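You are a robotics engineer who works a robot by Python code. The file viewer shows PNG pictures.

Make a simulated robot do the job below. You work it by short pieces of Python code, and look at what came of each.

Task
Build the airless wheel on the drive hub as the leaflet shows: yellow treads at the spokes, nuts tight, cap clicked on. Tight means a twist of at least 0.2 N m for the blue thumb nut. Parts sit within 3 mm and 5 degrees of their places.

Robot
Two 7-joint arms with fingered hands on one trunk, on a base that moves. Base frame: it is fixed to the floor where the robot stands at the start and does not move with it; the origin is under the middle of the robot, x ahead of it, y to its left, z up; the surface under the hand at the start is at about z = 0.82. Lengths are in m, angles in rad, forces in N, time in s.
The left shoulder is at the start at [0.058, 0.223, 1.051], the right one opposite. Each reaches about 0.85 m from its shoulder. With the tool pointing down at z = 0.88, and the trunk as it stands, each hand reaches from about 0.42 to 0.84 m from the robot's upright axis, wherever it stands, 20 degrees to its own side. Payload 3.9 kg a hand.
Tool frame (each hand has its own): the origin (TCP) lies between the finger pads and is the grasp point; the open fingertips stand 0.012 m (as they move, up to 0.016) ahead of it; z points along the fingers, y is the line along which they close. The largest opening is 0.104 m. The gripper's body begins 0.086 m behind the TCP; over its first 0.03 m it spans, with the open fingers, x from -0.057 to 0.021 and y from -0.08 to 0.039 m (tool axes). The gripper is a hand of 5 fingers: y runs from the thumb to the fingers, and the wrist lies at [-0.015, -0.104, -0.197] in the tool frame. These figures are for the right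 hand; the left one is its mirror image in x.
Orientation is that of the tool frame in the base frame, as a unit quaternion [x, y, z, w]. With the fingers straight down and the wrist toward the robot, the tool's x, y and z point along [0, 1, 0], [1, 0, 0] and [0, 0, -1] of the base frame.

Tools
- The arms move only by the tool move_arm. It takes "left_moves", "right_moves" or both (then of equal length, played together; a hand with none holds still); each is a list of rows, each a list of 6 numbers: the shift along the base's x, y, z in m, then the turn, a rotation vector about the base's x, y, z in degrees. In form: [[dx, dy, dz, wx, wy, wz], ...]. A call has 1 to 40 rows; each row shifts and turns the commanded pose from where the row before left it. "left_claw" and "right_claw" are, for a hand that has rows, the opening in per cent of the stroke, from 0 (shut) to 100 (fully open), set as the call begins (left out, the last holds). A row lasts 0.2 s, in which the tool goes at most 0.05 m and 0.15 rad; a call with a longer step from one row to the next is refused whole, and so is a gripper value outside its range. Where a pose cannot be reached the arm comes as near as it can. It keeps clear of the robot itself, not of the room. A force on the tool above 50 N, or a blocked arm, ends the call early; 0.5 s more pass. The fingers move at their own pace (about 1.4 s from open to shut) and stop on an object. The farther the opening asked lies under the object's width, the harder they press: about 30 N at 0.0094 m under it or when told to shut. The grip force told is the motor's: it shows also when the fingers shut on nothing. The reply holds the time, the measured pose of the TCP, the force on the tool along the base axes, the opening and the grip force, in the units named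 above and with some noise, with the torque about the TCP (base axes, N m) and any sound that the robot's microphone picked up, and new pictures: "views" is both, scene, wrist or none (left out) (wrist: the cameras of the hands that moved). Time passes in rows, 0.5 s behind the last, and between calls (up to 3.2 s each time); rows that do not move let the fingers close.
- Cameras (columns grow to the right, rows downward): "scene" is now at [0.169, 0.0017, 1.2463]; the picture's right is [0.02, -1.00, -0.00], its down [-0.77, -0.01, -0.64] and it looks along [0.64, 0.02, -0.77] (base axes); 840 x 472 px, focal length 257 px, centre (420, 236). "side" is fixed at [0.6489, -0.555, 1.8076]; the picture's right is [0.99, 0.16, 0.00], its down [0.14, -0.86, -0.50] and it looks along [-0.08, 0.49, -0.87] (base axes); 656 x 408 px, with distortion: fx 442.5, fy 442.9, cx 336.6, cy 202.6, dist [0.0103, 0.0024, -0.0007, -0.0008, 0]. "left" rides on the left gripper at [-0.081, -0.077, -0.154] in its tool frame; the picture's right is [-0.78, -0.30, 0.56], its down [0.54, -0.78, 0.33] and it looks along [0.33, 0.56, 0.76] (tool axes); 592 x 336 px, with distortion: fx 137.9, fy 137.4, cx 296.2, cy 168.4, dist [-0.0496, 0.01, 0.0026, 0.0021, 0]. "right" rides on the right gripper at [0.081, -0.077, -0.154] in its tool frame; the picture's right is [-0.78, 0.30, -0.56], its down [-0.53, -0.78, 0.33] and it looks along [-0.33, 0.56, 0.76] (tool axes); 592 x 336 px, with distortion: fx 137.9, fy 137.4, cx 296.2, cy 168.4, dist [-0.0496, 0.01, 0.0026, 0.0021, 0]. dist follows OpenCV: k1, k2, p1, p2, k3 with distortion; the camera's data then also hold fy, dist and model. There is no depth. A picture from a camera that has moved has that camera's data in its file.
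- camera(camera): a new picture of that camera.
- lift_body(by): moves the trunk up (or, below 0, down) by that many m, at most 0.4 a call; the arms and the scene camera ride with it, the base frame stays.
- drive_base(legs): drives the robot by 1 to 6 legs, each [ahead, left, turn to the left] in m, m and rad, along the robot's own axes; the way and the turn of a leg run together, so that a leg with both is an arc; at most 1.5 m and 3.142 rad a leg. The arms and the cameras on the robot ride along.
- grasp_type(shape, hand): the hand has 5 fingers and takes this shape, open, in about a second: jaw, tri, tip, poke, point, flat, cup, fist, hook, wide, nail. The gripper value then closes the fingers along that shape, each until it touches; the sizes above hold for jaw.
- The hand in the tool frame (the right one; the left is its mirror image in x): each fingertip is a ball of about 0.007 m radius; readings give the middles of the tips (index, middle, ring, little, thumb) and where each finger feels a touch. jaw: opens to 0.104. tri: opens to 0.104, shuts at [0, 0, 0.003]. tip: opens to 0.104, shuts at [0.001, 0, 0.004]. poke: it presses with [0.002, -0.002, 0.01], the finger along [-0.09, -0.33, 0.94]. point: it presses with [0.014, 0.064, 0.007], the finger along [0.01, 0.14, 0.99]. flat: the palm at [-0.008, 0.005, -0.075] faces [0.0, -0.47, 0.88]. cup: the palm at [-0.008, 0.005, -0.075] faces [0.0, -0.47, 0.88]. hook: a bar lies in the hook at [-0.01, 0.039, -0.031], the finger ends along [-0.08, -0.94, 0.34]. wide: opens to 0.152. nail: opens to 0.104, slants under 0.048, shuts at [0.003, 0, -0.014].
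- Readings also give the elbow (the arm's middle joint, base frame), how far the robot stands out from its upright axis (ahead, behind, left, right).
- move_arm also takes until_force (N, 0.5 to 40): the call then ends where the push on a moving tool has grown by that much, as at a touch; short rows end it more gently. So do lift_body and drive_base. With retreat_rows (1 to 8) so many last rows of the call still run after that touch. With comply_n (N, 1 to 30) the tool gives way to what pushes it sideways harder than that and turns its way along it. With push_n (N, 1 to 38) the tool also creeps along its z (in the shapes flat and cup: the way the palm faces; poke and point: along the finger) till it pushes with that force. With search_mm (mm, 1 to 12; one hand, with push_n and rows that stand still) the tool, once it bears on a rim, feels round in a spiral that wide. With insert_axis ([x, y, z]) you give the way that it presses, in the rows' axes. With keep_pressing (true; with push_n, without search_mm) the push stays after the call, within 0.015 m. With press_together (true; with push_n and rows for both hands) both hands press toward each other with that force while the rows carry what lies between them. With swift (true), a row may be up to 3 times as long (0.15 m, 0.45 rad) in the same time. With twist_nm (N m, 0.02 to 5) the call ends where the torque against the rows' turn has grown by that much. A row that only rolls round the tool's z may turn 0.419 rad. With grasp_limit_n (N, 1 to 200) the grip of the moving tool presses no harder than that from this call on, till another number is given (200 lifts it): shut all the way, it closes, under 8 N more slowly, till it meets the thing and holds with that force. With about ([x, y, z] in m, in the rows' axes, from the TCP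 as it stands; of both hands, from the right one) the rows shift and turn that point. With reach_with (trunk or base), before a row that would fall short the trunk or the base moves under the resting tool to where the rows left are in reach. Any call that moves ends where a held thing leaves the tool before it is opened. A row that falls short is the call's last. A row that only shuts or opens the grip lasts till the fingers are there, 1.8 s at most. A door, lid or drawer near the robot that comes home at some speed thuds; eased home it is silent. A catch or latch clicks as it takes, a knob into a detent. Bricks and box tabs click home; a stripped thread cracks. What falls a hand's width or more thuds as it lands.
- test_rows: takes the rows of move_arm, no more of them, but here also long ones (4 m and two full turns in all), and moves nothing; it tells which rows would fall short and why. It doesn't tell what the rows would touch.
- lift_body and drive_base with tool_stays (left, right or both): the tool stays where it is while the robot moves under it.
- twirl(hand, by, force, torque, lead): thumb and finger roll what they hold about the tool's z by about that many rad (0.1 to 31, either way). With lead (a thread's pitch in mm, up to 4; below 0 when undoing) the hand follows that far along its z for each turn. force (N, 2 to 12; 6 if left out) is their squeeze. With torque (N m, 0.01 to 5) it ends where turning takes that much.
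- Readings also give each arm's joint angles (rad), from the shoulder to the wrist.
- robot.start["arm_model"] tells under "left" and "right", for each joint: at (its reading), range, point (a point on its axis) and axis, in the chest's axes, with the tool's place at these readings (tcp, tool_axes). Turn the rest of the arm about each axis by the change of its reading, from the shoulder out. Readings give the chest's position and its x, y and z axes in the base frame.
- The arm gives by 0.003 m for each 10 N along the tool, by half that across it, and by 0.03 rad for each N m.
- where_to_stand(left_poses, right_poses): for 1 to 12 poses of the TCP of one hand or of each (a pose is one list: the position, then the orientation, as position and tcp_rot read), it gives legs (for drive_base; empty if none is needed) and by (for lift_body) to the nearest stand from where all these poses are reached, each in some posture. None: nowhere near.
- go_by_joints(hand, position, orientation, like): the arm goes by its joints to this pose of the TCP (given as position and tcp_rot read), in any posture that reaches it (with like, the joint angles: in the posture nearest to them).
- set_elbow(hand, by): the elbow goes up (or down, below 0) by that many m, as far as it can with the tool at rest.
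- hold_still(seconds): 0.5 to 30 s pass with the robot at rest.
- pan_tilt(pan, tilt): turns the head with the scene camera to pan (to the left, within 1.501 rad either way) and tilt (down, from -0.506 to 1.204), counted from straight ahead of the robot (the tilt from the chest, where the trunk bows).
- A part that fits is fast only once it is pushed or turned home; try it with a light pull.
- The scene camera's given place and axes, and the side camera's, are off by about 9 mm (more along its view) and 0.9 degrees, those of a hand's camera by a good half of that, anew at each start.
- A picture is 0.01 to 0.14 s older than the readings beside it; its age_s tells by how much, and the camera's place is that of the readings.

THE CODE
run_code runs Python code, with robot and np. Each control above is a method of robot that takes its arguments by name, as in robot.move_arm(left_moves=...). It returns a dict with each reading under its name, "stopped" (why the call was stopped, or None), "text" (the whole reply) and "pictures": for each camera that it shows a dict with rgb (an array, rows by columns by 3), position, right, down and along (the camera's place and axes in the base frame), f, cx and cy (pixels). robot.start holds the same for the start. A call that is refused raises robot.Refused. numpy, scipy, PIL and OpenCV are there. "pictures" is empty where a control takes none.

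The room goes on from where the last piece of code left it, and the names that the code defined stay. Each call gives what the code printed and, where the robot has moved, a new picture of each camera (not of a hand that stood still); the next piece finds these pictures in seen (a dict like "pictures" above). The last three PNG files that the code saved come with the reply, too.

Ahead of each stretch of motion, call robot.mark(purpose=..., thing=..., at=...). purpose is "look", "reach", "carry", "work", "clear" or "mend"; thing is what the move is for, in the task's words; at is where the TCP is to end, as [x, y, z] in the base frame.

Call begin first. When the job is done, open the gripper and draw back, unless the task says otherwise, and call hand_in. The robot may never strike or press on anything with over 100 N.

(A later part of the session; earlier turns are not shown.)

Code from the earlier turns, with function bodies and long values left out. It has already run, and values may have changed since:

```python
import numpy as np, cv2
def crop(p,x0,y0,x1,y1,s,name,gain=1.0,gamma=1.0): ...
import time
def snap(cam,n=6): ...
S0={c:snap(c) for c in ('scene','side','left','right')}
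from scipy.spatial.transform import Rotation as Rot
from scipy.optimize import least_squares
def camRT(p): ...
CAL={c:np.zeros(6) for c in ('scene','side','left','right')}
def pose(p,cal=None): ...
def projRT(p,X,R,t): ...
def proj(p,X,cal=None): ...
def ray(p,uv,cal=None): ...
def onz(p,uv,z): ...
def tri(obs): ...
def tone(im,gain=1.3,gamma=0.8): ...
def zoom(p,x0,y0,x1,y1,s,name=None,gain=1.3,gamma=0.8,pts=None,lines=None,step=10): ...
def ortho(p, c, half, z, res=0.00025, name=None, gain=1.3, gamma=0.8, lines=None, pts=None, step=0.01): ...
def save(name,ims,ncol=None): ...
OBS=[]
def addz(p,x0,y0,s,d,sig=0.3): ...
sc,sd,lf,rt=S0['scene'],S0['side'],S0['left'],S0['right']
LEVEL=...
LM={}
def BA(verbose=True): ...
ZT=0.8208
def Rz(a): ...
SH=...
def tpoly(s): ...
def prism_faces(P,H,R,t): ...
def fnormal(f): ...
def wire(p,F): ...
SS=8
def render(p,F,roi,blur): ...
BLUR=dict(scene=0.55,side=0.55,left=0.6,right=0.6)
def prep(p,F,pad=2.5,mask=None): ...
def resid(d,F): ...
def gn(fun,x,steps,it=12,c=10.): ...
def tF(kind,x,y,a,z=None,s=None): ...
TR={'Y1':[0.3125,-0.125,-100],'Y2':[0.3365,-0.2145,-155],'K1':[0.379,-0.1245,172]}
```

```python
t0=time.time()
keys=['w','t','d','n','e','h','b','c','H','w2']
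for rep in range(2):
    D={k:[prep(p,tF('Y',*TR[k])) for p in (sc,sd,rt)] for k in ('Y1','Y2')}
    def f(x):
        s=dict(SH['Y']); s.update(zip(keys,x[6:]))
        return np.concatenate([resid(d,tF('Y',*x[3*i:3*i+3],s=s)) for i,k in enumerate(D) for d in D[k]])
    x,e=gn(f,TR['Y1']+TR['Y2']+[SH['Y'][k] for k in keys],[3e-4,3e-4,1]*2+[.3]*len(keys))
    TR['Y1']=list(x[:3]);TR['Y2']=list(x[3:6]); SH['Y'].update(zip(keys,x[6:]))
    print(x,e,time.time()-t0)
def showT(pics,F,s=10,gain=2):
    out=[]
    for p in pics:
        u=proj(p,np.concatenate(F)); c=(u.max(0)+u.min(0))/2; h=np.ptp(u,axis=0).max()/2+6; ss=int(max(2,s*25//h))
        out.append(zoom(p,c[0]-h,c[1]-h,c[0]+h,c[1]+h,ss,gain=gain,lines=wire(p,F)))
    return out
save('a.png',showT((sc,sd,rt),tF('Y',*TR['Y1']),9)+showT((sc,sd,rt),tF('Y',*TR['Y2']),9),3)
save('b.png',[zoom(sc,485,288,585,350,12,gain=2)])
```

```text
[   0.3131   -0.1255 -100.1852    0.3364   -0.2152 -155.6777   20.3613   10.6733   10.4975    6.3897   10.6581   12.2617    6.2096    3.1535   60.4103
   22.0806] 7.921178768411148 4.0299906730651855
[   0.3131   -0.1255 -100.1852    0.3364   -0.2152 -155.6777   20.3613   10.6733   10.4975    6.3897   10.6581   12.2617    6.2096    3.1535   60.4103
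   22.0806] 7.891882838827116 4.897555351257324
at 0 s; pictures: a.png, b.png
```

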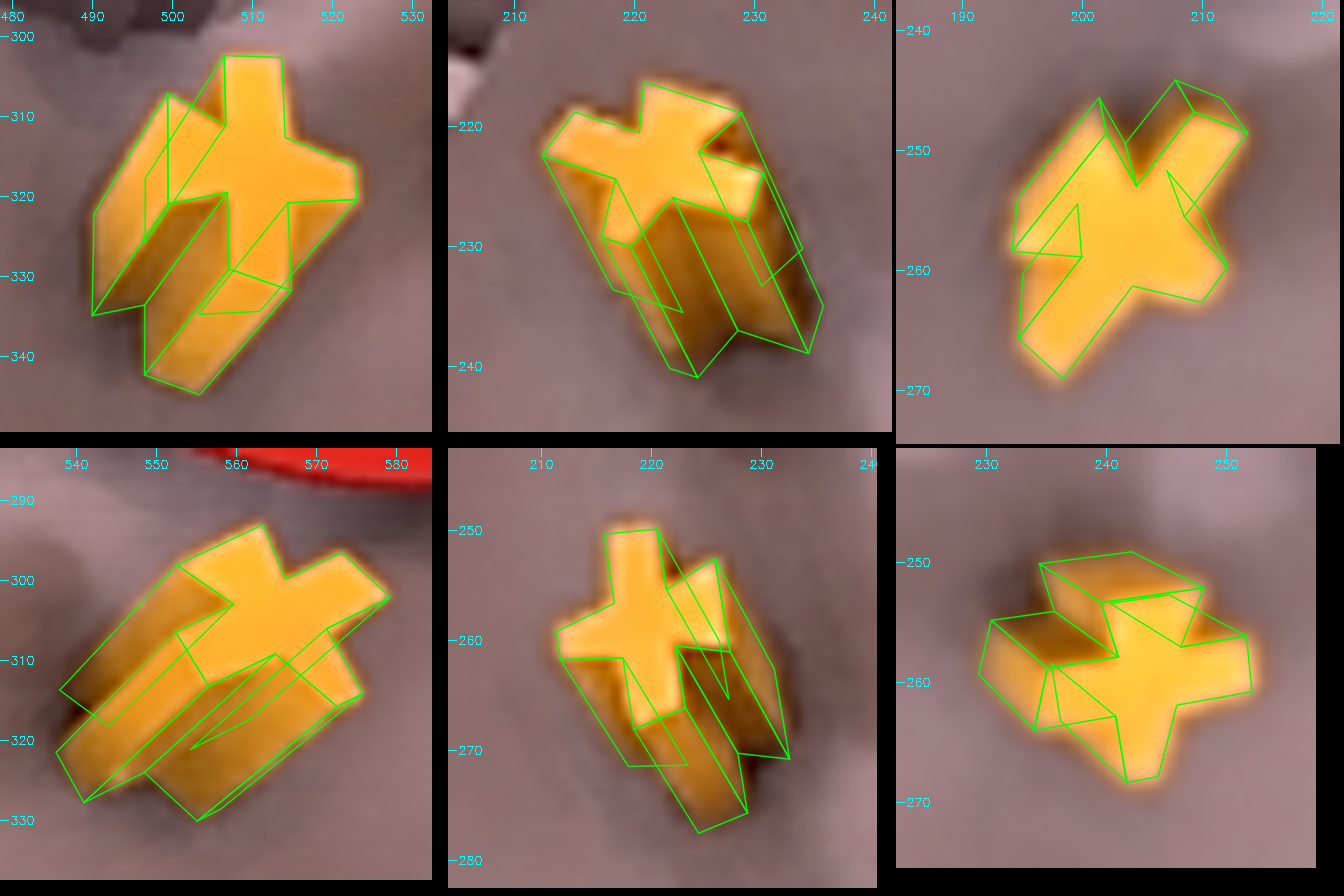

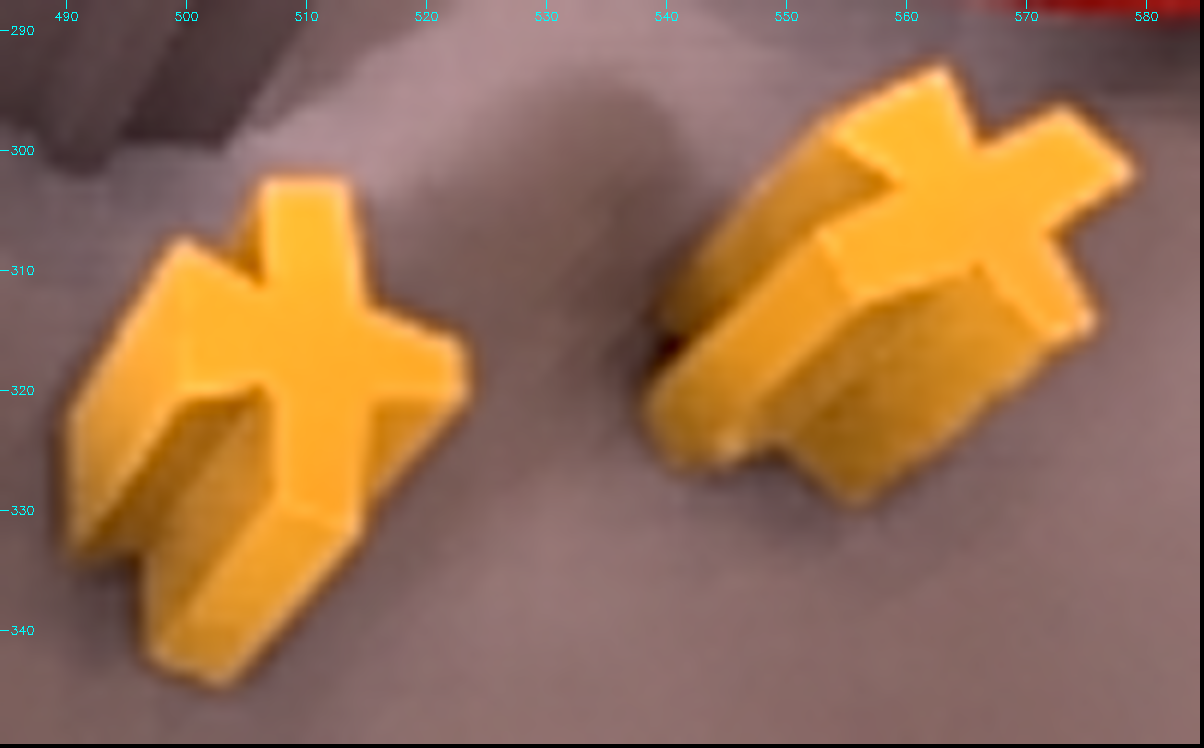

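```python
def tpoly(s):
    h=[(-s['d'],s['e']),(0,s['n']),(-s['k'],s['w']),(s['t']-s['k2'],s['w2']),(s['t'],s['b']),(s['t']+s['h'],s['c'])]
    P=h+[(x,-y) for x,y in h[::-1]]
    return np.array(P[::-1])/1000.
SH['Y'].update(k=0.8,k2=0.8)
keys=['w','t','d','n','e','h','b','c','H','w2','k','k2']
for rep in range(2):
    D={k:[prep(p,tF('Y',*TR[k])) for p in (sc,sd,rt)] for k in ('Y1','Y2')}
    def f(x):
        s=dict(SH['Y']); s.update(zip(keys,x[6:]))
        return np.concatenate([resid(d,tF('Y',*x[3*i:3*i+3],s=s)) for i,k in enumerate(D) for d in D[k]])
    x,e=gn(f,TR['Y1']+TR['Y2']+[SH['Y'][k] for k in keys],[3e-4,3e-4,1]*2+[.4]*len(keys))
    TR['Y1']=list(x[:3]);TR['Y2']=list(x[3:6]); SH['Y'].update(zip(keys,x[6:]))
print({k:round(v,2) for k,v in SH['Y'].items()},e)
SH['K']=dict(SH['Y']); SH['K'].update(h=5.5,b=5.5,c=4)
def fitT(kind,x,pics,reps=2,z=None,pad=2.5):
    for rep in range(reps):
        D=[prep(p,tF(kind,*x,z=z),pad) for p in pics]
        x,e=gn(lambda x:np.concatenate([resid(d,tF(kind,*x,z=z)) for d in D]),x,[4e-4,4e-4,1.5])
    return x,e
def multi(kind,c,pics):
    res=[]
    D=[prep(p,prism_faces(np.array([[np.cos(a),np.sin(a)] for a in np.arange(12)*np.pi/6])*.024,.06,np.eye(3),np.array([c[0],c[1],ZT])),2) for p in pics]
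    for a in range(0,360,30):
        x0=np.r_[np.array(c)-0.004*Rz(a)[:2,0],a]
        x,e=gn(lambda x:np.concatenate([resid(d,tF(kind,*x)) for d in D]),x0,[5e-4,5e-4,2.5],it=10)
        res.append((e,x))
    res.sort(key=lambda t:t[0]); return res
init=dict(K2=((0.583,-0.161),(sd,sc,lf)),K3=((0.654,-0.168),(sd,)),K4=((0.729,-0.189),(sd,)),K5=((0.803,-0.079),(sd,)),K6=((0.818,-0.006),(sd,)),K7=((0.838,0.086),(sd,)),Y3=((0.862,0.184),(sd,)),Y4=((0.882,0.276),(sd,)),K8=((0.508,0.149),(sd,sc,rt)))
print(onz(sd,[326,139],0.881),onz(sc,[344,212],0.881))
init['K8']=(onz(sd,[326,139],0.881)[:2],(sd,sc,rt))
for k,(c,pics) in init.items():
    res=multi(k[0],c,pics); TR[k]=list(res[0][1]); print(k,[(round(e,2),x.round(4).tolist()) for e,x in res[:5]])
TR['K1']=list(fitT('K',TR['K1'],(sc,sd,rt))[0])
save('a.png',[showT((sd,),tF(k[0],*TR[k]),10,gain=3)[0] for k in ['K1']+list(init)],4)
```

```text
{'w': np.float64(20.23), 't': np.float64(11.98), 'd': np.float64(10.52), 'n': np.float64(6.3), 'e': np.float64(10.71), 'h': np.float64(11.03), 'b': np.float64(5.68), 'c': np.float64(3.31), 'H': np.float64(60.42), 'k': np.float64(-0.12), 'w2': np.float64(22.43), 'k2': np.float64(1.9)} 7.754152950436773
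[0.5124 0.1517 0.881 ] [0.5159 0.152  0.881 ]
K2 [(np.float64(4.63), [0.5836, -0.1586, 250.0749]), (np.float64(4.68), [0.5837, -0.1586, 249.7959]), (np.float64(4.68), [0.5836, -0.1585, 250.0493]), (np.float64(7.62), [0.5828, -0.1635, 94.9023]), (np.float64(7.68), [0.5822, -0.1642, 90.9352])]
K3 [(np.float64(5.27), [0.6493, -0.1661, -12.6767]), (np.float64(5.27), [0.6493, -0.166, 348.4467]), (np.float64(7.72), [0.6543, -0.1667, 195.4914]), (np.float64(7.73), [0.6545, -0.1668, 193.781]), (np.float64(8.0), [0.6562, -0.1765, 77.4933])]
K4 [(np.float64(3.46), [0.7237, -0.1873, 317.8868]), (np.float64(3.46), [0.7237, -0.1873, 317.8154]), (np.float64(5.75), [0.7262, -0.1921, 112.657]), (np.float64(5.76), [0.7266, -0.1923, 114.6056]), (np.float64(6.9), [0.7308, -0.1938, 134.5791])]
K5 [(np.float64(3.71), [0.8059, -0.0818, 144.5875]), (np.float64(4.69), [0.8035, -0.0782, 298.9106]), (np.float64(4.7), [0.8032, -0.0782, 300.9965]), (np.float64(5.02), [0.8026, -0.0802, 286.8643]), (np.float64(5.37), [0.8023, -0.0861, 121.7605])]
K6 [(np.float64(3.01), [0.8188, -0.0022, 259.1465]), (np.float64(3.01), [0.8187, -0.0023, 258.9535]), (np.float64(3.03), [0.8187, -0.0024, 258.8813]), (np.float64(3.03), [0.819, -0.002, 258.7601]), (np.float64(4.95), [0.818, -0.0121, 79.4717])]
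K7 [(np.float64(2.94), [0.8365, 0.0894, 300.8557]), (np.float64(2.96), [0.8365, 0.0894, 300.868]), (np.float64(2.96), [0.8365, 0.0895, 300.1227]), (np.float64(5.17), [0.8388, 0.0843, 98.7413]), (np.float64(5.18), [0.8388, 0.0838, 99.5186])]
Y3 [(np.float64(6.7), [0.8682, 0.1867, 195.5268]), (np.float64(6.7), [0.8681, 0.1866, 195.8398]), (np.float64(8.93), [0.859, 0.1847, 4.4054]), (np.float64(9.23), [0.8685, 0.1893, 211.5948]), (np.float64(9.61), [0.8601, 0.1895, 294.2424])]
Y4 [(np.float64(12.58), [0.8853, 0.2806, 239.0994]), (np.float64(12.59), [0.8855, 0.2806, 239.4061]), (np.float64(12.62), [0.8853, 0.2808, 239.5747]), (np.float64(15.44), [0.8792, 0.2712, 58.5023]), (np.float64(15.52), [0.8783, 0.2719, 54.3152])]
K8 [(np.float64(5.28), [0.5129, 0.1482, 55.9122]), (np.float64(5.29), [0.5127, 0.1481, 54.7907]), (np.float64(5.31), [0.5131, 0.1481, 55.8825]), (np.float64(8.7), [0.515, 0.1537, 256.3219]), (np.float64(8.92), [0.5151, 0.1558, 242.2017])]
at 0 s; pictures: a.png
```

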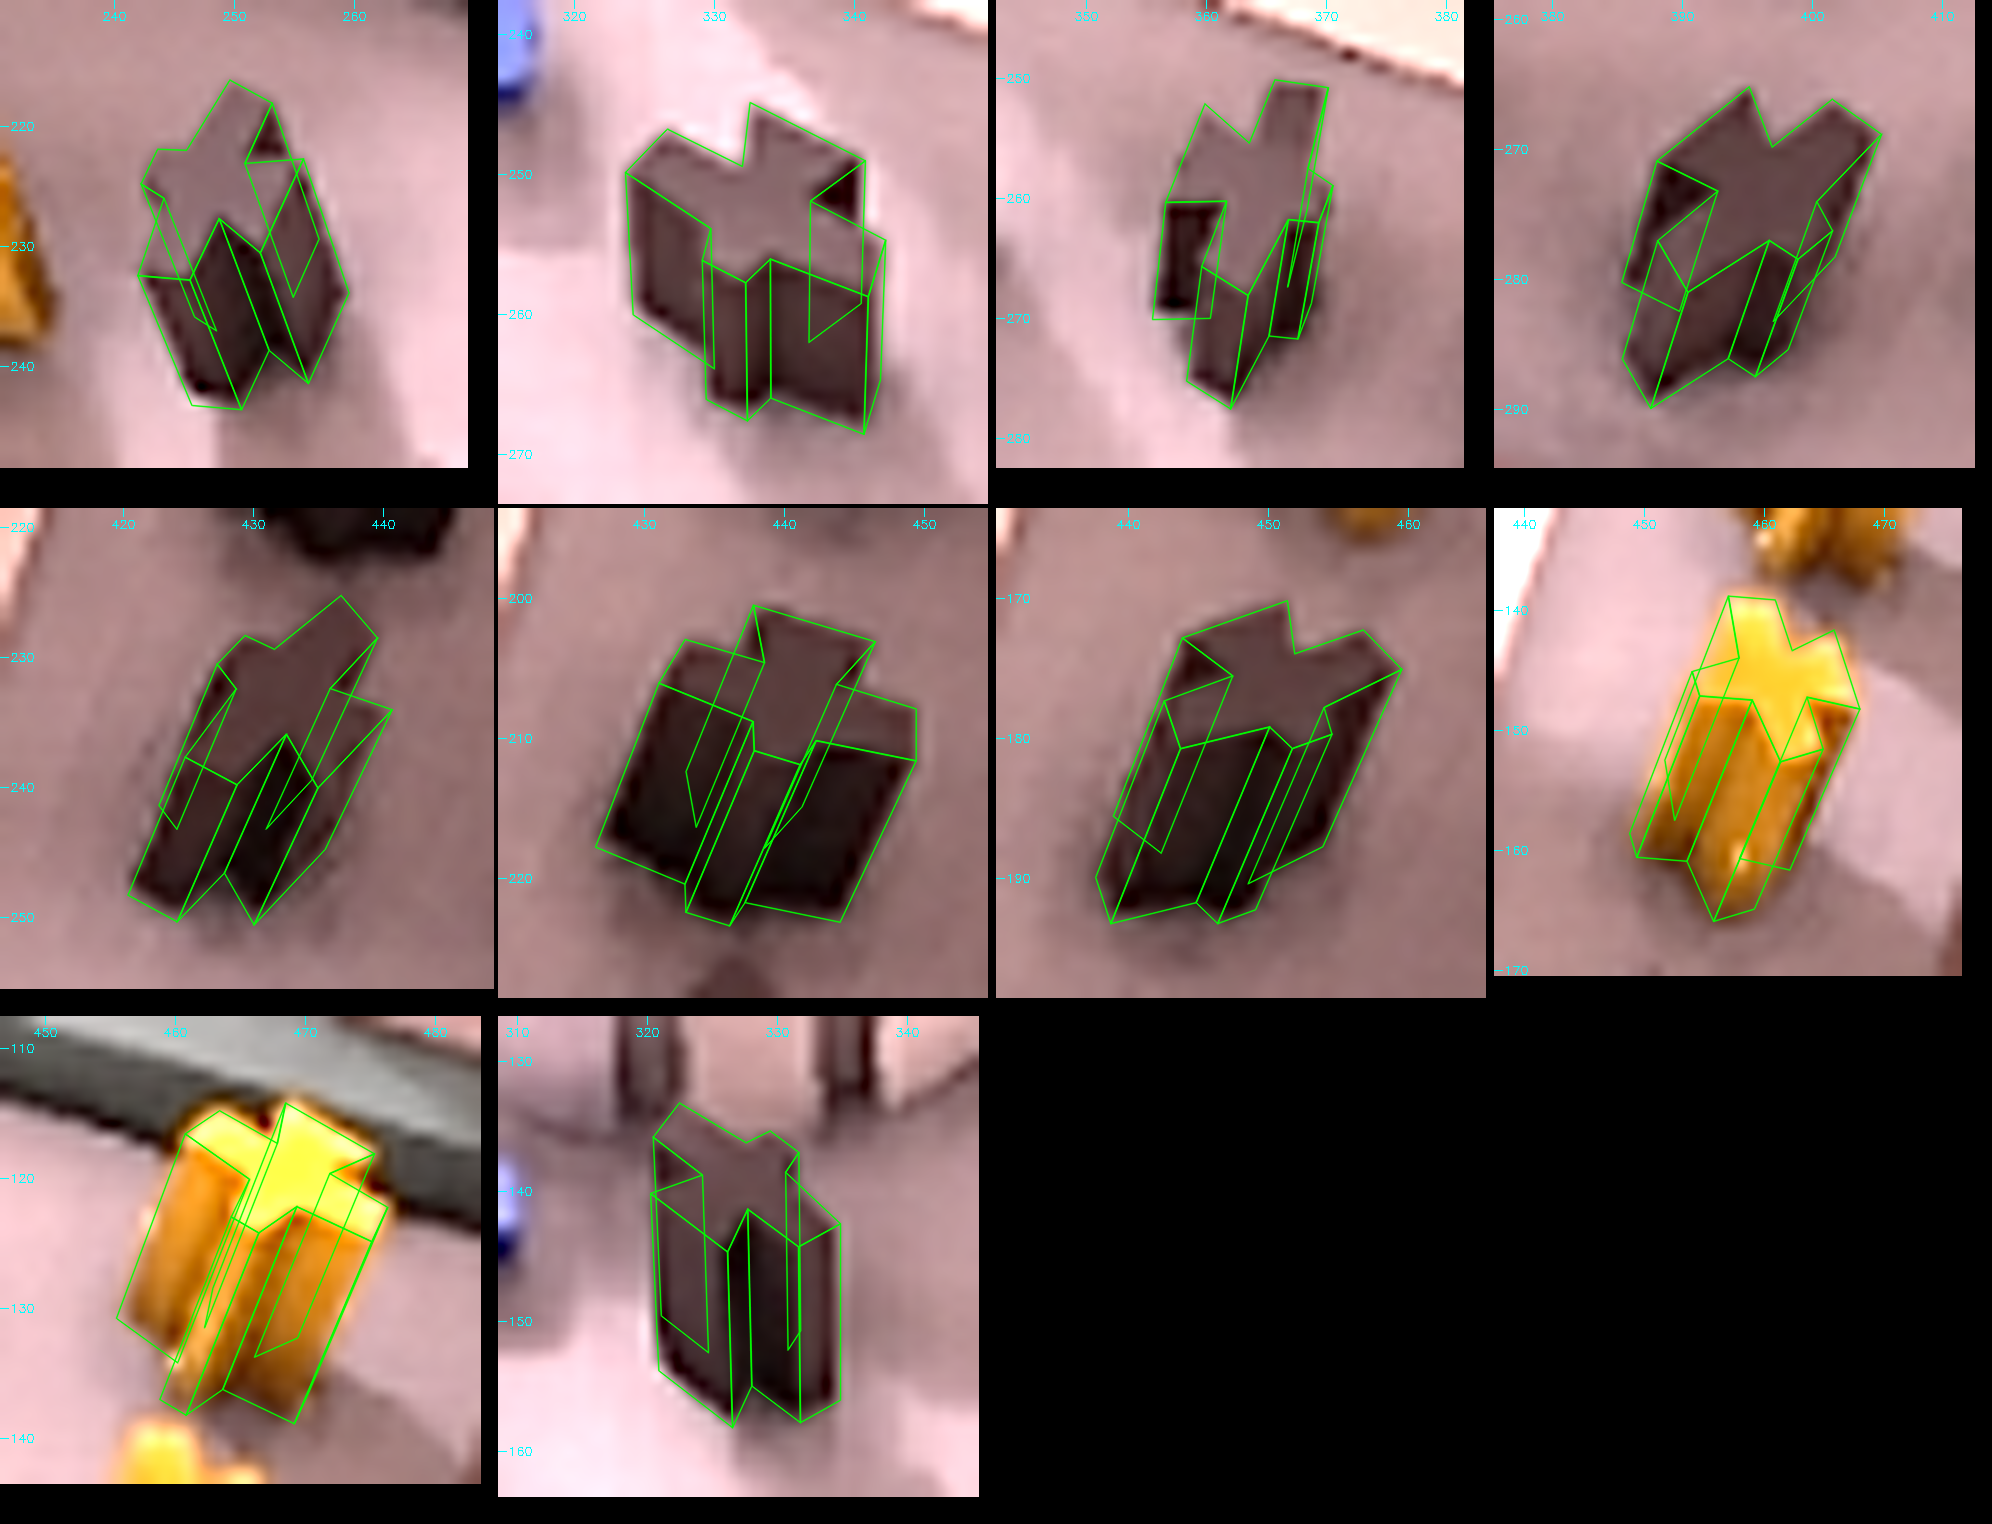

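```python
zoom(sd,0,0,656,408,2.5,'a.png',gain=2,step=20)
zoom(sc,0,0,840,472,2,'b.png',gain=2.2,step=40)
def Rdown(yaw,pitch=0,roll=0):
    # tool y along the heading 'yaw' (deg); z down; pitch>0 tips z toward +y(tool); roll about tool y
    R0=np.array([[0,1,0],[1,0,0],[0,0,-1.]]).T
    return Rz(yaw)@R0@Rot.from_euler('x',-pitch,degrees=True).as_matrix()@Rot.from_euler('y',roll,degrees=True).as_matrix()
def PQ(p,R): return list(map(float,p))+Rot.from_matrix(R).as_quat().tolist()
for k in ('Y3','Y4','K7','K6','K5'):
    for h,yaws in (('left',(0,-60,-102)),('right',(0,40,78))):
        for yw in yaws:
            r=robot.where_to_stand(**{h+'_poses':[PQ([TR[k][0],TR[k][1],0.872],Rdown(yw))]})
            print(k,h,yw,r['text'].replace('\n',' | ')[:200])
```

```text
Y3 left 0 legs: [[0.15, 0.0, 0.0], [0.0, 0.0, -0.262]] | by: 0.0
Y3 left -60 legs: [[0.225, 0.075, 0.0], [0.0, 0.0, -0.262]] | by: 0.0
Y3 left -102 legs: [[0.225, 0.15, 0.0], [0.0, 0.0, -1.047]] | by: 0.2
Y3 right 0 legs: [[0.15, 0.15, 0.0], [0.0, 0.0, 0.524]] | by: 0.0
Y3 right 40 legs: [[0.15, 0.15, 0.0], [0.0, 0.0, 0.524]] | by: 0.0
Y3 right 78 legs: [[0.15, 0.15, 0.0], [0.0, 0.0, 1.047]] | by: 0.0
Y4 left 0 legs: [[0.225, 0.15, 0.0]] | by: 0.0
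Y4 left -60 legs: [[0.225, 0.15, 0.0], [0.0, 0.0, -0.262]] | by: 0.0
Y4 left -102 legs: [[0.225, 0.15, 0.0], [0.0, 0.0, -0.262]] | by: 0.0
Y4 right 0 legs: [[0.15, 0.15, 0.0], [0.0, 0.0, 1.047]] | by: 0.0
Y4 right 40 legs: [[0.15, 0.15, 0.0], [0.0, 0.0, 1.047]] | by: 0.0
Y4 right 78 legs: [[0.15, 0.15, 0.0], [0.0, 0.0, 1.047]] | by: 0.0
K7 left 0 legs: [[0.15, 0.0, 0.0], [0.0, 0.0, -0.262]] | by: 0.0
K7 left -60 legs: [[0.225, 0.075, 0.0], [0.0, 0.0, -0.262]] | by: 0.0
K7 left -102 legs: [[0.15, 0.075, 0.0], [0.0, 0.0, -1.047]] | by: 0.0
K7 right 0 legs: [[0.225, 0.15, 0.0]] | by: 0.0
K7 right 40 legs: [[0.225, 0.15, 0.0]] | by: 0.0
K7 right 78 legs: [[0.15, 0.15, 0.0], [0.0, 0.0, 0.524]] | by: 0.0
K6 left 0 legs: [[0.15, 0.0, 0.0], [0.0, 0.0, -0.262]] | by: 0.0
K6 left -60 legs: [[0.225, 0.075, 0.0], [0.0, 0.0, -0.262]] | by: 0.0
K6 left -102 legs: [[0.15, 0.075, 0.0], [0.0, 0.0, -1.047]] | by: 0.0
K6 right 0 legs: [[0.15, 0.0, 0.0], [0.0, 0.0, 0.262]] | by: 0.0
K6 right 40 legs: [[0.15, 0.0, 0.0], [0.0, 0.0, 0.262]] | by: 0.0
K6 right 78 legs: [[0.15, 0.075, 0.0], [0.0, 0.0, 0.524]] | by: 0.0
K5 left 0 legs: [[0.15, 0.0, 0.0], [0.0, 0.0, -0.262]] | by: 0.0
K5 left -60 legs: [[0.225, 0.075, 0.0], [0.0, 0.0, -0.262]] | by: 0.0
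K5 left -102 legs: [[0.15, 0.075, 0.0], [0.0, 0.0, -1.047]] | by: 0.0
K5 right 0 legs: [[0.15, 0.075, 0.0]] | by: 0.0
K5 right 40 legs: [[0.15, 0.0, 0.0], [0.0, 0.0, 0.262]] | by: 0.0
K5 right 78 legs: [[0.15, 0.075, 0.0], [0.0, 0.0, 0.524]] | by: 0.0
at 0 s; pictures: scene, side, a.png, b.png
```

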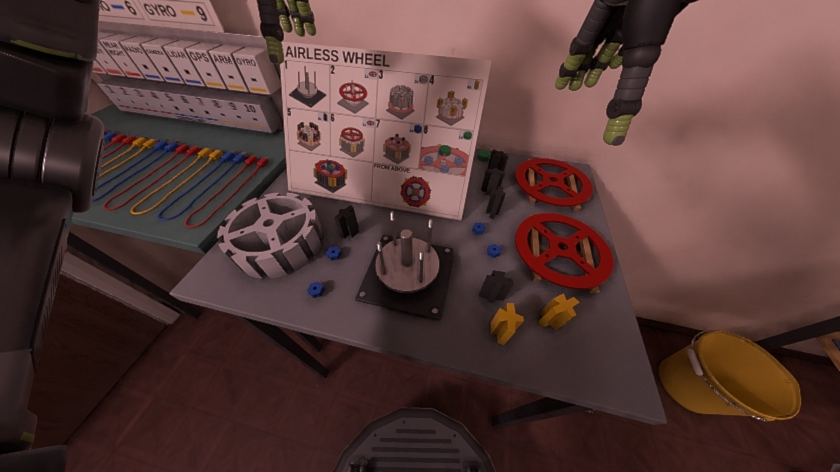

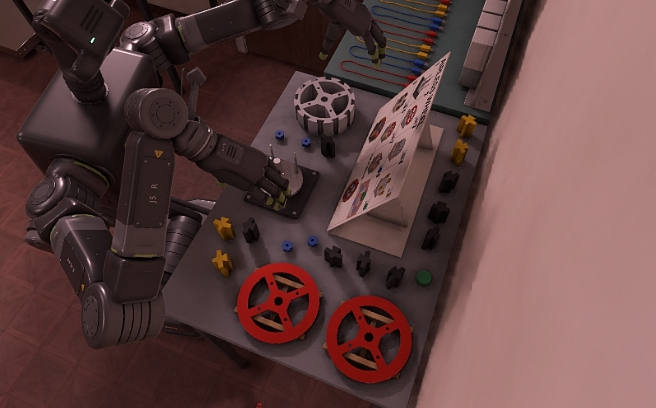

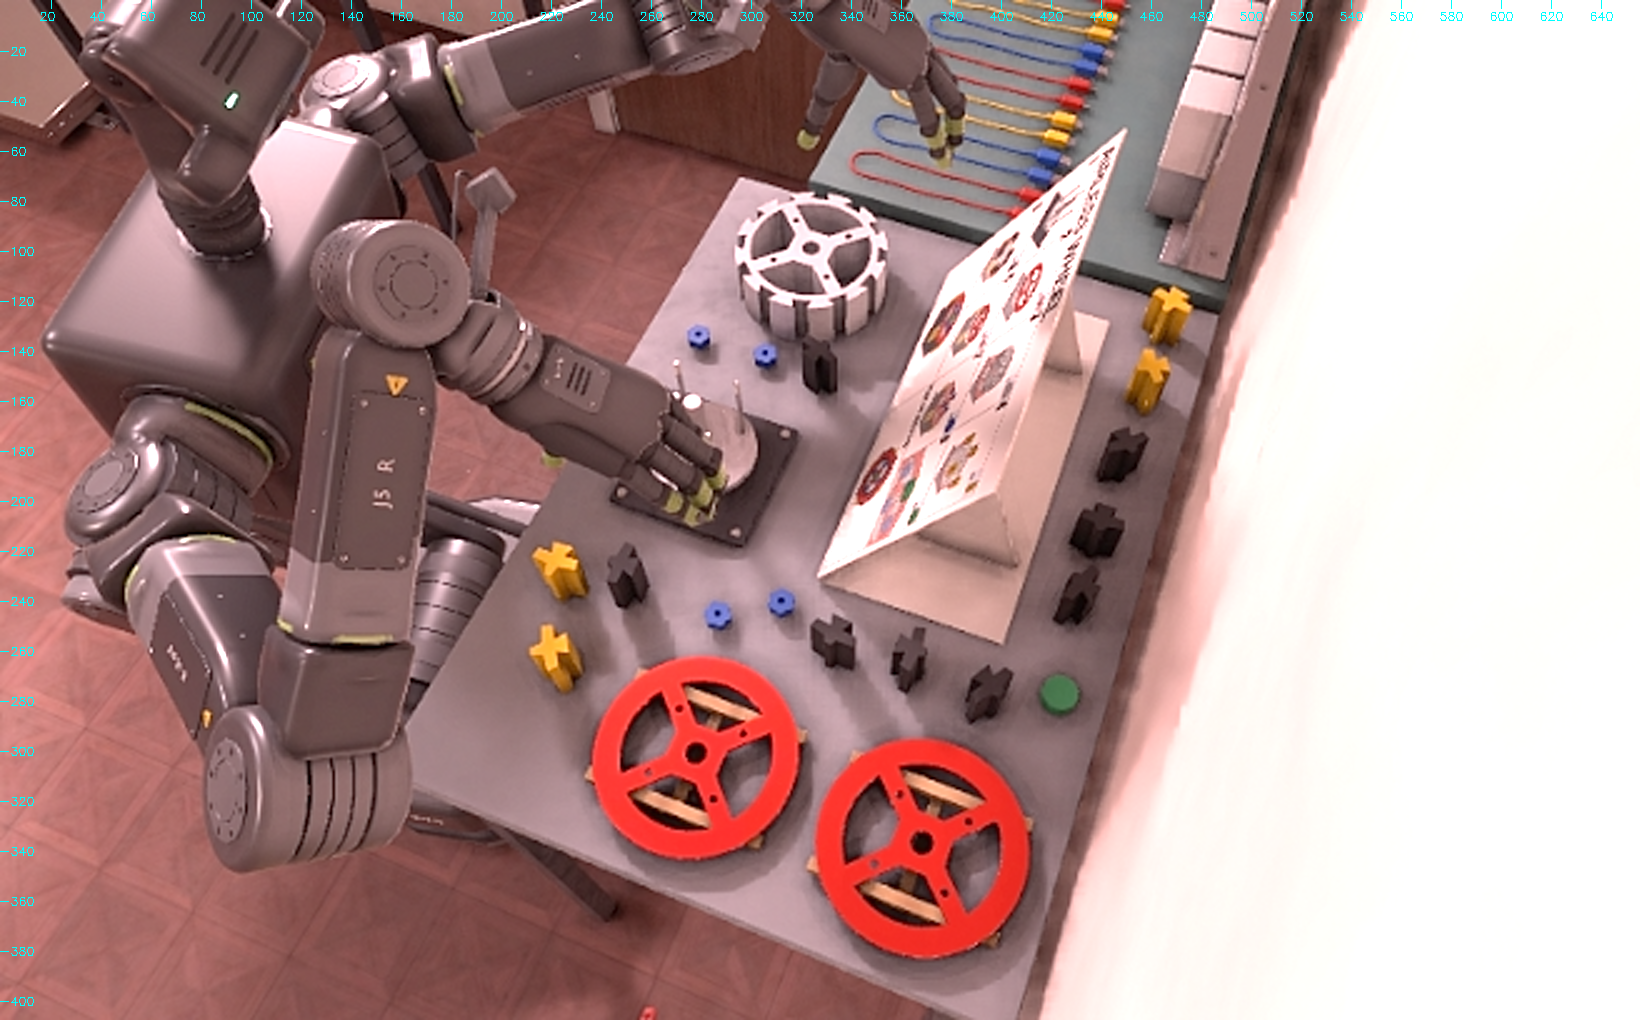

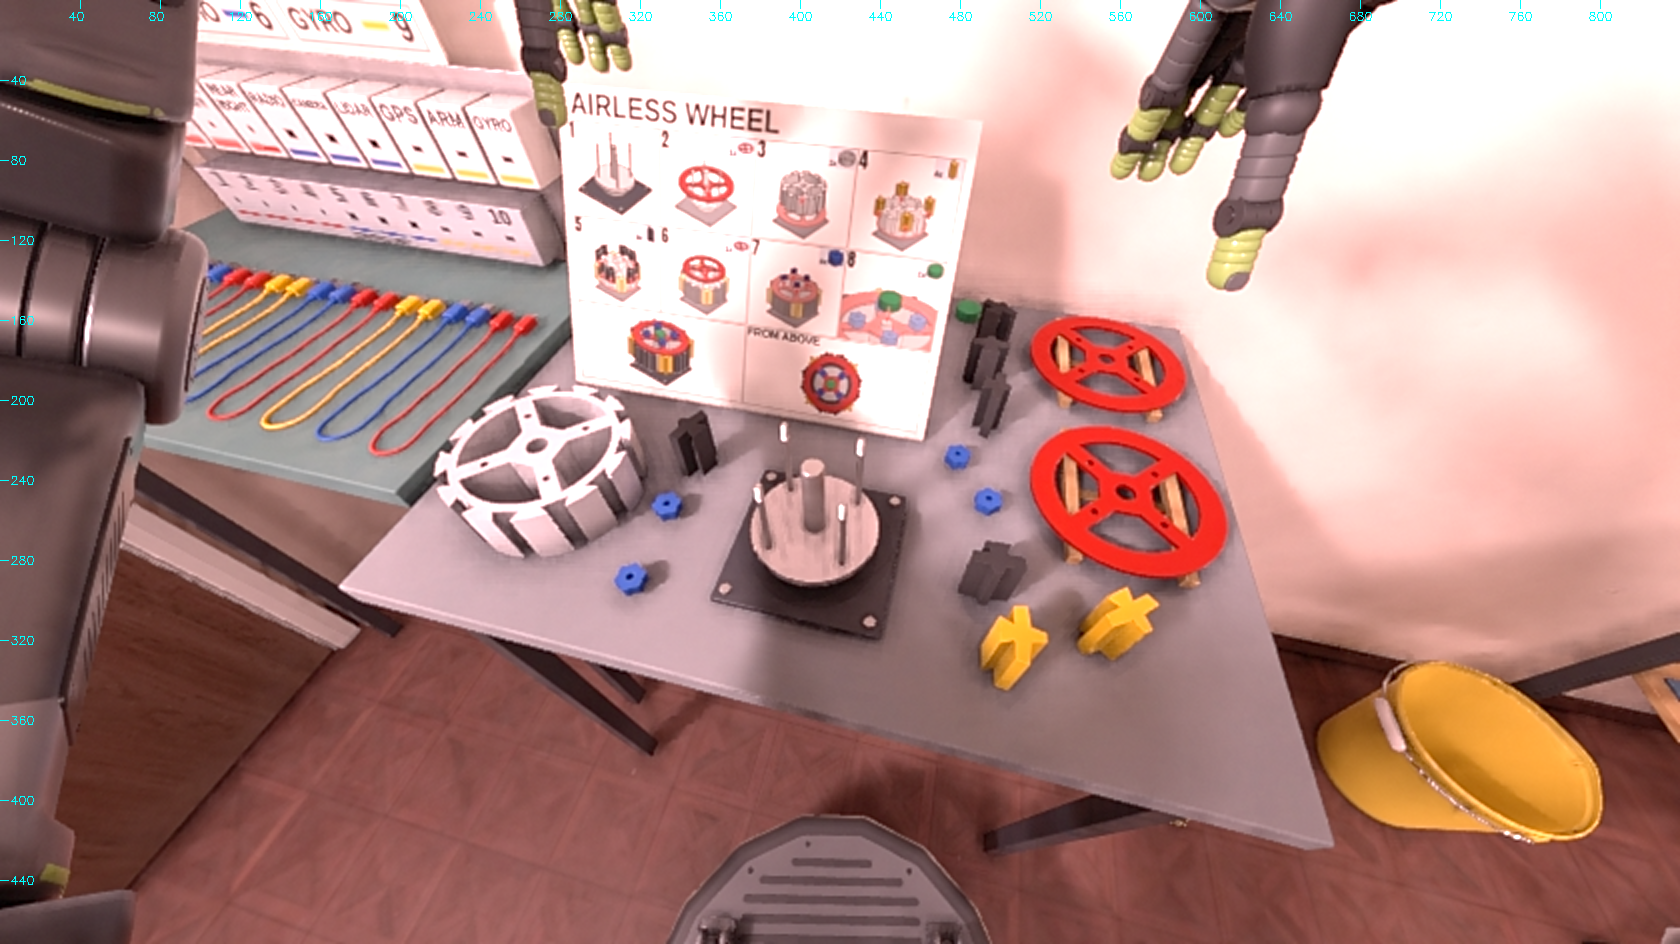

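```python
AM=robot.start['arm_model']
def rodr(a,t):
    K=np.array([[0,-a[2],a[1]],[a[2],0,-a[0]],[-a[1],a[0],0]]); return np.eye(3)+np.sin(t)*K+(1-np.cos(t))*K@K
ARM={}
for h in AM:
    m=AM[h]; ax=np.array(m['axis']); ax/=np.linalg.norm(ax,axis=1,keepdims=True); T=np.array(m['tool_axes']).T; u,s,vt=np.linalg.svd(T)
    ARM[h]=dict(q0=np.array(m['at']),ax=ax,pt=np.array(m['point']),tcp=np.array(m['tcp']),R=u@vt,lo=np.array(m['range'])[:,0],hi=np.array(m['range'])[:,1])
def fk(h,q,ch):
    A=ARM[h]; R,t=ch[0].copy(),ch[1].copy(); P=[];X=[]
    for i in range(7):
        P.append(R@A['pt'][i]+t); X.append(R@A['ax'][i])
        Ri=rodr(A['ax'][i],q[i]-A['q0'][i]); t=t+R@(A['pt'][i]-Ri@A['pt'][i]); R=R@Ri
    return R@A['tcp']+t,R@A['R'],np.array(P),np.array(X)
def chest(r): return np.array(r['chest axes']).T,np.array(r['chest position'])
def chestat(x,y,hd,z=1.057,pitch=0.17,off=0.02):
    return Rz(hd)@Rot.from_euler('y',pitch).as_matrix(),np.array([x,y,z])+Rz(hd)@[off,0,0]
def logR(R):
    return Rot.from_matrix(R).as_rotvec()
def ik(h,p,R,ch,q,it=60,null=0.1):
    A=ARM[h]; q=np.array(q,float); mid=(A['lo']+A['hi'])/2; hw=(A['hi']-A['lo'])/2
    for k in range(it):
        pp,RR,P,X=fk(h,q,ch); e=np.r_[p-pp,0.25*logR(R@RR.T)]
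        J=np.r_[np.cross(X,pp-P).T,0.25*X.T]
        Ji=J.T@np.linalg.inv(J@J.T+1e-4*np.eye(6)); g=-((q-mid)/hw)**5*(null if k<it-10 else 0)
        dq=Ji@e+(np.eye(7)-Ji@J)@g; dq/=max(1,np.abs(dq).max()/0.3)
        q=np.clip(q+dq,A['lo'],A['hi'])
        if null==0 and np.linalg.norm(e)<1e-4: break
    return q,np.linalg.norm(e),np.min(np.minimum(q-A['lo'],A['hi']-q))
r0=robot.start
for h in ARM: print(h,fk(h,r0[h+'_joint angles'],chest(r0))[0],r0[h+'_position'],fk(h,r0[h+'_joint angles'],chest(r0))[2])
print('legs',onz(sc,[326,376],0),onz(sc,[495,424],0),onz(sc,[320,349],0),onz(sc,[198,316],0),'base front',onz(sc,[415,408],0.25),onz(sc,[415,408],0.3),onz(sc,[335,470],0.3),onz(sc,[494,470],0.3))
print('table NR',onz(sc,[666,421],ZT),'FL',onz(sd,[487,126],ZT))
HUB=np.array([0.4147,0.0248])
for z,pit in ((1.057,0.17),(1.16,0.08),(1.26,0.0)):
  for bx in (-0.1,0,0.12):
    ch=chestat(bx,0,0,z,pit); s=''
    for yw in range(-120,181,20):
        q,e,m=ik('right',np.r_[HUB,0.97],Rdown(yw),ch,[1.0,0.6,-0.6,1.5,1.0,-1,0.7])
        s+=' %4s'%('%.2f'%m if e<1e-3 else '--')
    print('%.2f %5.2f'%(z,bx),s)
print('          ',''.join(' %4d'%y for y in range(-120,181,20)))
```

```text
left [0.5624 0.1678 1.145 ] [0.5663, 0.1682, 1.1427] [[0.0569 0.1531 1.0509]
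 [0.0569 0.2226 1.0509]
 [0.1446 0.2649 1.0649]
 [0.3527 0.3508 1.1125]
 [0.3981 0.3039 1.1869]
 [0.4578 0.1831 1.3421]
 [0.4909 0.183  1.2982]]
right [ 0.4332 -0.1669  1.1284] [0.4356, -0.165, 1.1266] [[ 0.0569 -0.154   1.0509]
 [ 0.0569 -0.2235  1.0509]
 [ 0.1279 -0.2873  1.0748]
 [ 0.3    -0.4233  1.1446]
 [ 0.32   -0.3511  1.2091]
 [ 0.3288 -0.1819  1.3256]
 [ 0.3619 -0.1819  1.2817]]
legs [0.3889 0.394  0.    ] [ 0.2322 -0.3065  0.    ] [0.4981 0.448  0.    ] [0.6412 1.0852 0.    ] base front [0.2568 0.0075 0.25  ] [0.2522 0.0073 0.3   ] [0.1091 0.2204 0.3   ] [ 0.1147 -0.2113  0.3   ]
table NR [ 0.1947 -0.333   0.8208] FL [0.9493 0.3147 0.8208]
1.06 -0.10    --   -- 0.06 0.18 0.27 0.33 0.40 0.51 0.60 0.65 0.61 0.50 0.34 0.15   --   --
1.06  0.00    -- 0.04 0.18 0.25 0.31 0.36 0.42 0.42 0.43 0.50 0.61 0.58 0.47 0.33 0.19   --
1.06  0.12    -- 0.00 0.02 0.18 0.35 0.31 0.20 0.13 0.11 0.14 0.22 0.34 0.47 0.48 0.36   --
1.16 -0.10    -- 0.00 0.11 0.19 0.25 0.27 0.38 0.53 0.67 0.74 0.72 0.61 0.45 0.28 0.09   --
1.16  0.00    --   -- 0.07 0.27 0.32 0.34 0.36 0.34 0.35 0.42 0.54 0.68 0.56 0.43 0.30 0.18
1.16  0.12    --   --   -- 0.00 0.12 0.24 0.12 0.04 0.01 0.05 0.14 0.26 0.40 0.53 0.46 0.35
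1.26 -0.10    --   -- 0.01 0.07 0.07 0.19 0.38 0.59 0.75 0.80 0.76 0.69 0.54 0.36 0.18 0.02
1.26  0.00    --   --   -- 0.13 0.16 0.13 0.19 0.39 0.40 0.47 0.58 0.73 0.64 0.50 0.37 0.25
1.26  0.12    --   --   --   -- 0.02 0.14 0.12 0.10 0.07 0.11 0.19 0.31 0.44 0.58 0.51 0.41
            -120 -100  -80  -60  -40  -20    0   20   40   60   80  100  120  140  160  180
at 0 s; pictures: none, as the robot has not moved
```

```python
LAST={}
def upd(r):
    LAST.update({k:v for k,v in r.items() if k not in('pictures',)}); return r
upd(robot.start)
robot.mark(purpose="reach",thing="red plate",at=[0.475,-0.28,0.84])
r=upd(robot.grasp_type(shape='tri',hand='right')); print(r['text'])
a=snap('scene',3); b=snap('side',3); c=snap('right',3)
save('a.png',[zoom(a,530,0,720,160,4,gain=2.5),zoom(b,150,90,320,230,4,gain=2.5),zoom(c,270,120,450,280,4,gain=2.5)],2)
```

```text
t: 0.9
left_position: [0.5665, 0.1679, 1.1427]
left_tcp_rot: [0.706, 0.708, -0.002, -0.001]
left_contact_force: [0.3, -0.8, -0.2]
left_moment: [-0.01, 0.03, 0.03]
left_gripper_width: 0.1036
left_grip_force: 0.1
left_shape: jaw
left_fingertips: [[-0.0056, 0.0579, 0.0028], [0.0108, 0.0588, 0.0037], [0.0276, 0.0599, 0.0002], [0.0426, 0.0566, -0.0196], [0.0005, -0.0595, 0.0027]]
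left_joint angles: [1.897, 0.445, -0.791, 1.456, 1.019, -2.012, 0.709]
left_elbow: [0.3548, 0.3478, 1.1128]
right_position: [0.4358, -0.1653, 1.1265]
right_tcp_rot: [0.707, 0.707, 0.0, -0.001]
right_contact_force: [-0.6, 0.6, 0.0]
right_moment: [-0.02, 0.0, 0.01]
right_gripper_width: 0.1024
right_grip_force: 0.1
right_shape: tri
right_fingertips: [[0.0093, 0.0579, 0.003], [-0.0086, 0.0591, 0.0032], [-0.0255, -0.0076, -0.0499], [-0.0372, -0.0094, -0.0556], [-0.0002, -0.0594, 0.0024]]
right_joint angles: [2.063, 0.705, -0.974, 1.944, 1.47, -2.012, 1.143]
right_elbow: [0.2984, -0.4271, 1.1448]
trunk travel left (down, up): [-0.175, 0.216]
robot x, y, heading: [-0.0009, 0.0026, 0.001]
stands out: [0.642, 0.423, 0.431, 0.499]
chest position: [0.0198, -0.0007, 1.0569]
chest axes: [[0.9857, 0.0, -0.1687], [0.0, 1.0, 0.0002], [0.1687, -0.0002, 0.9857]]
head pan, tilt: [0.021, 0.712]
at 1 s; pictures: scene, side, a.png
```

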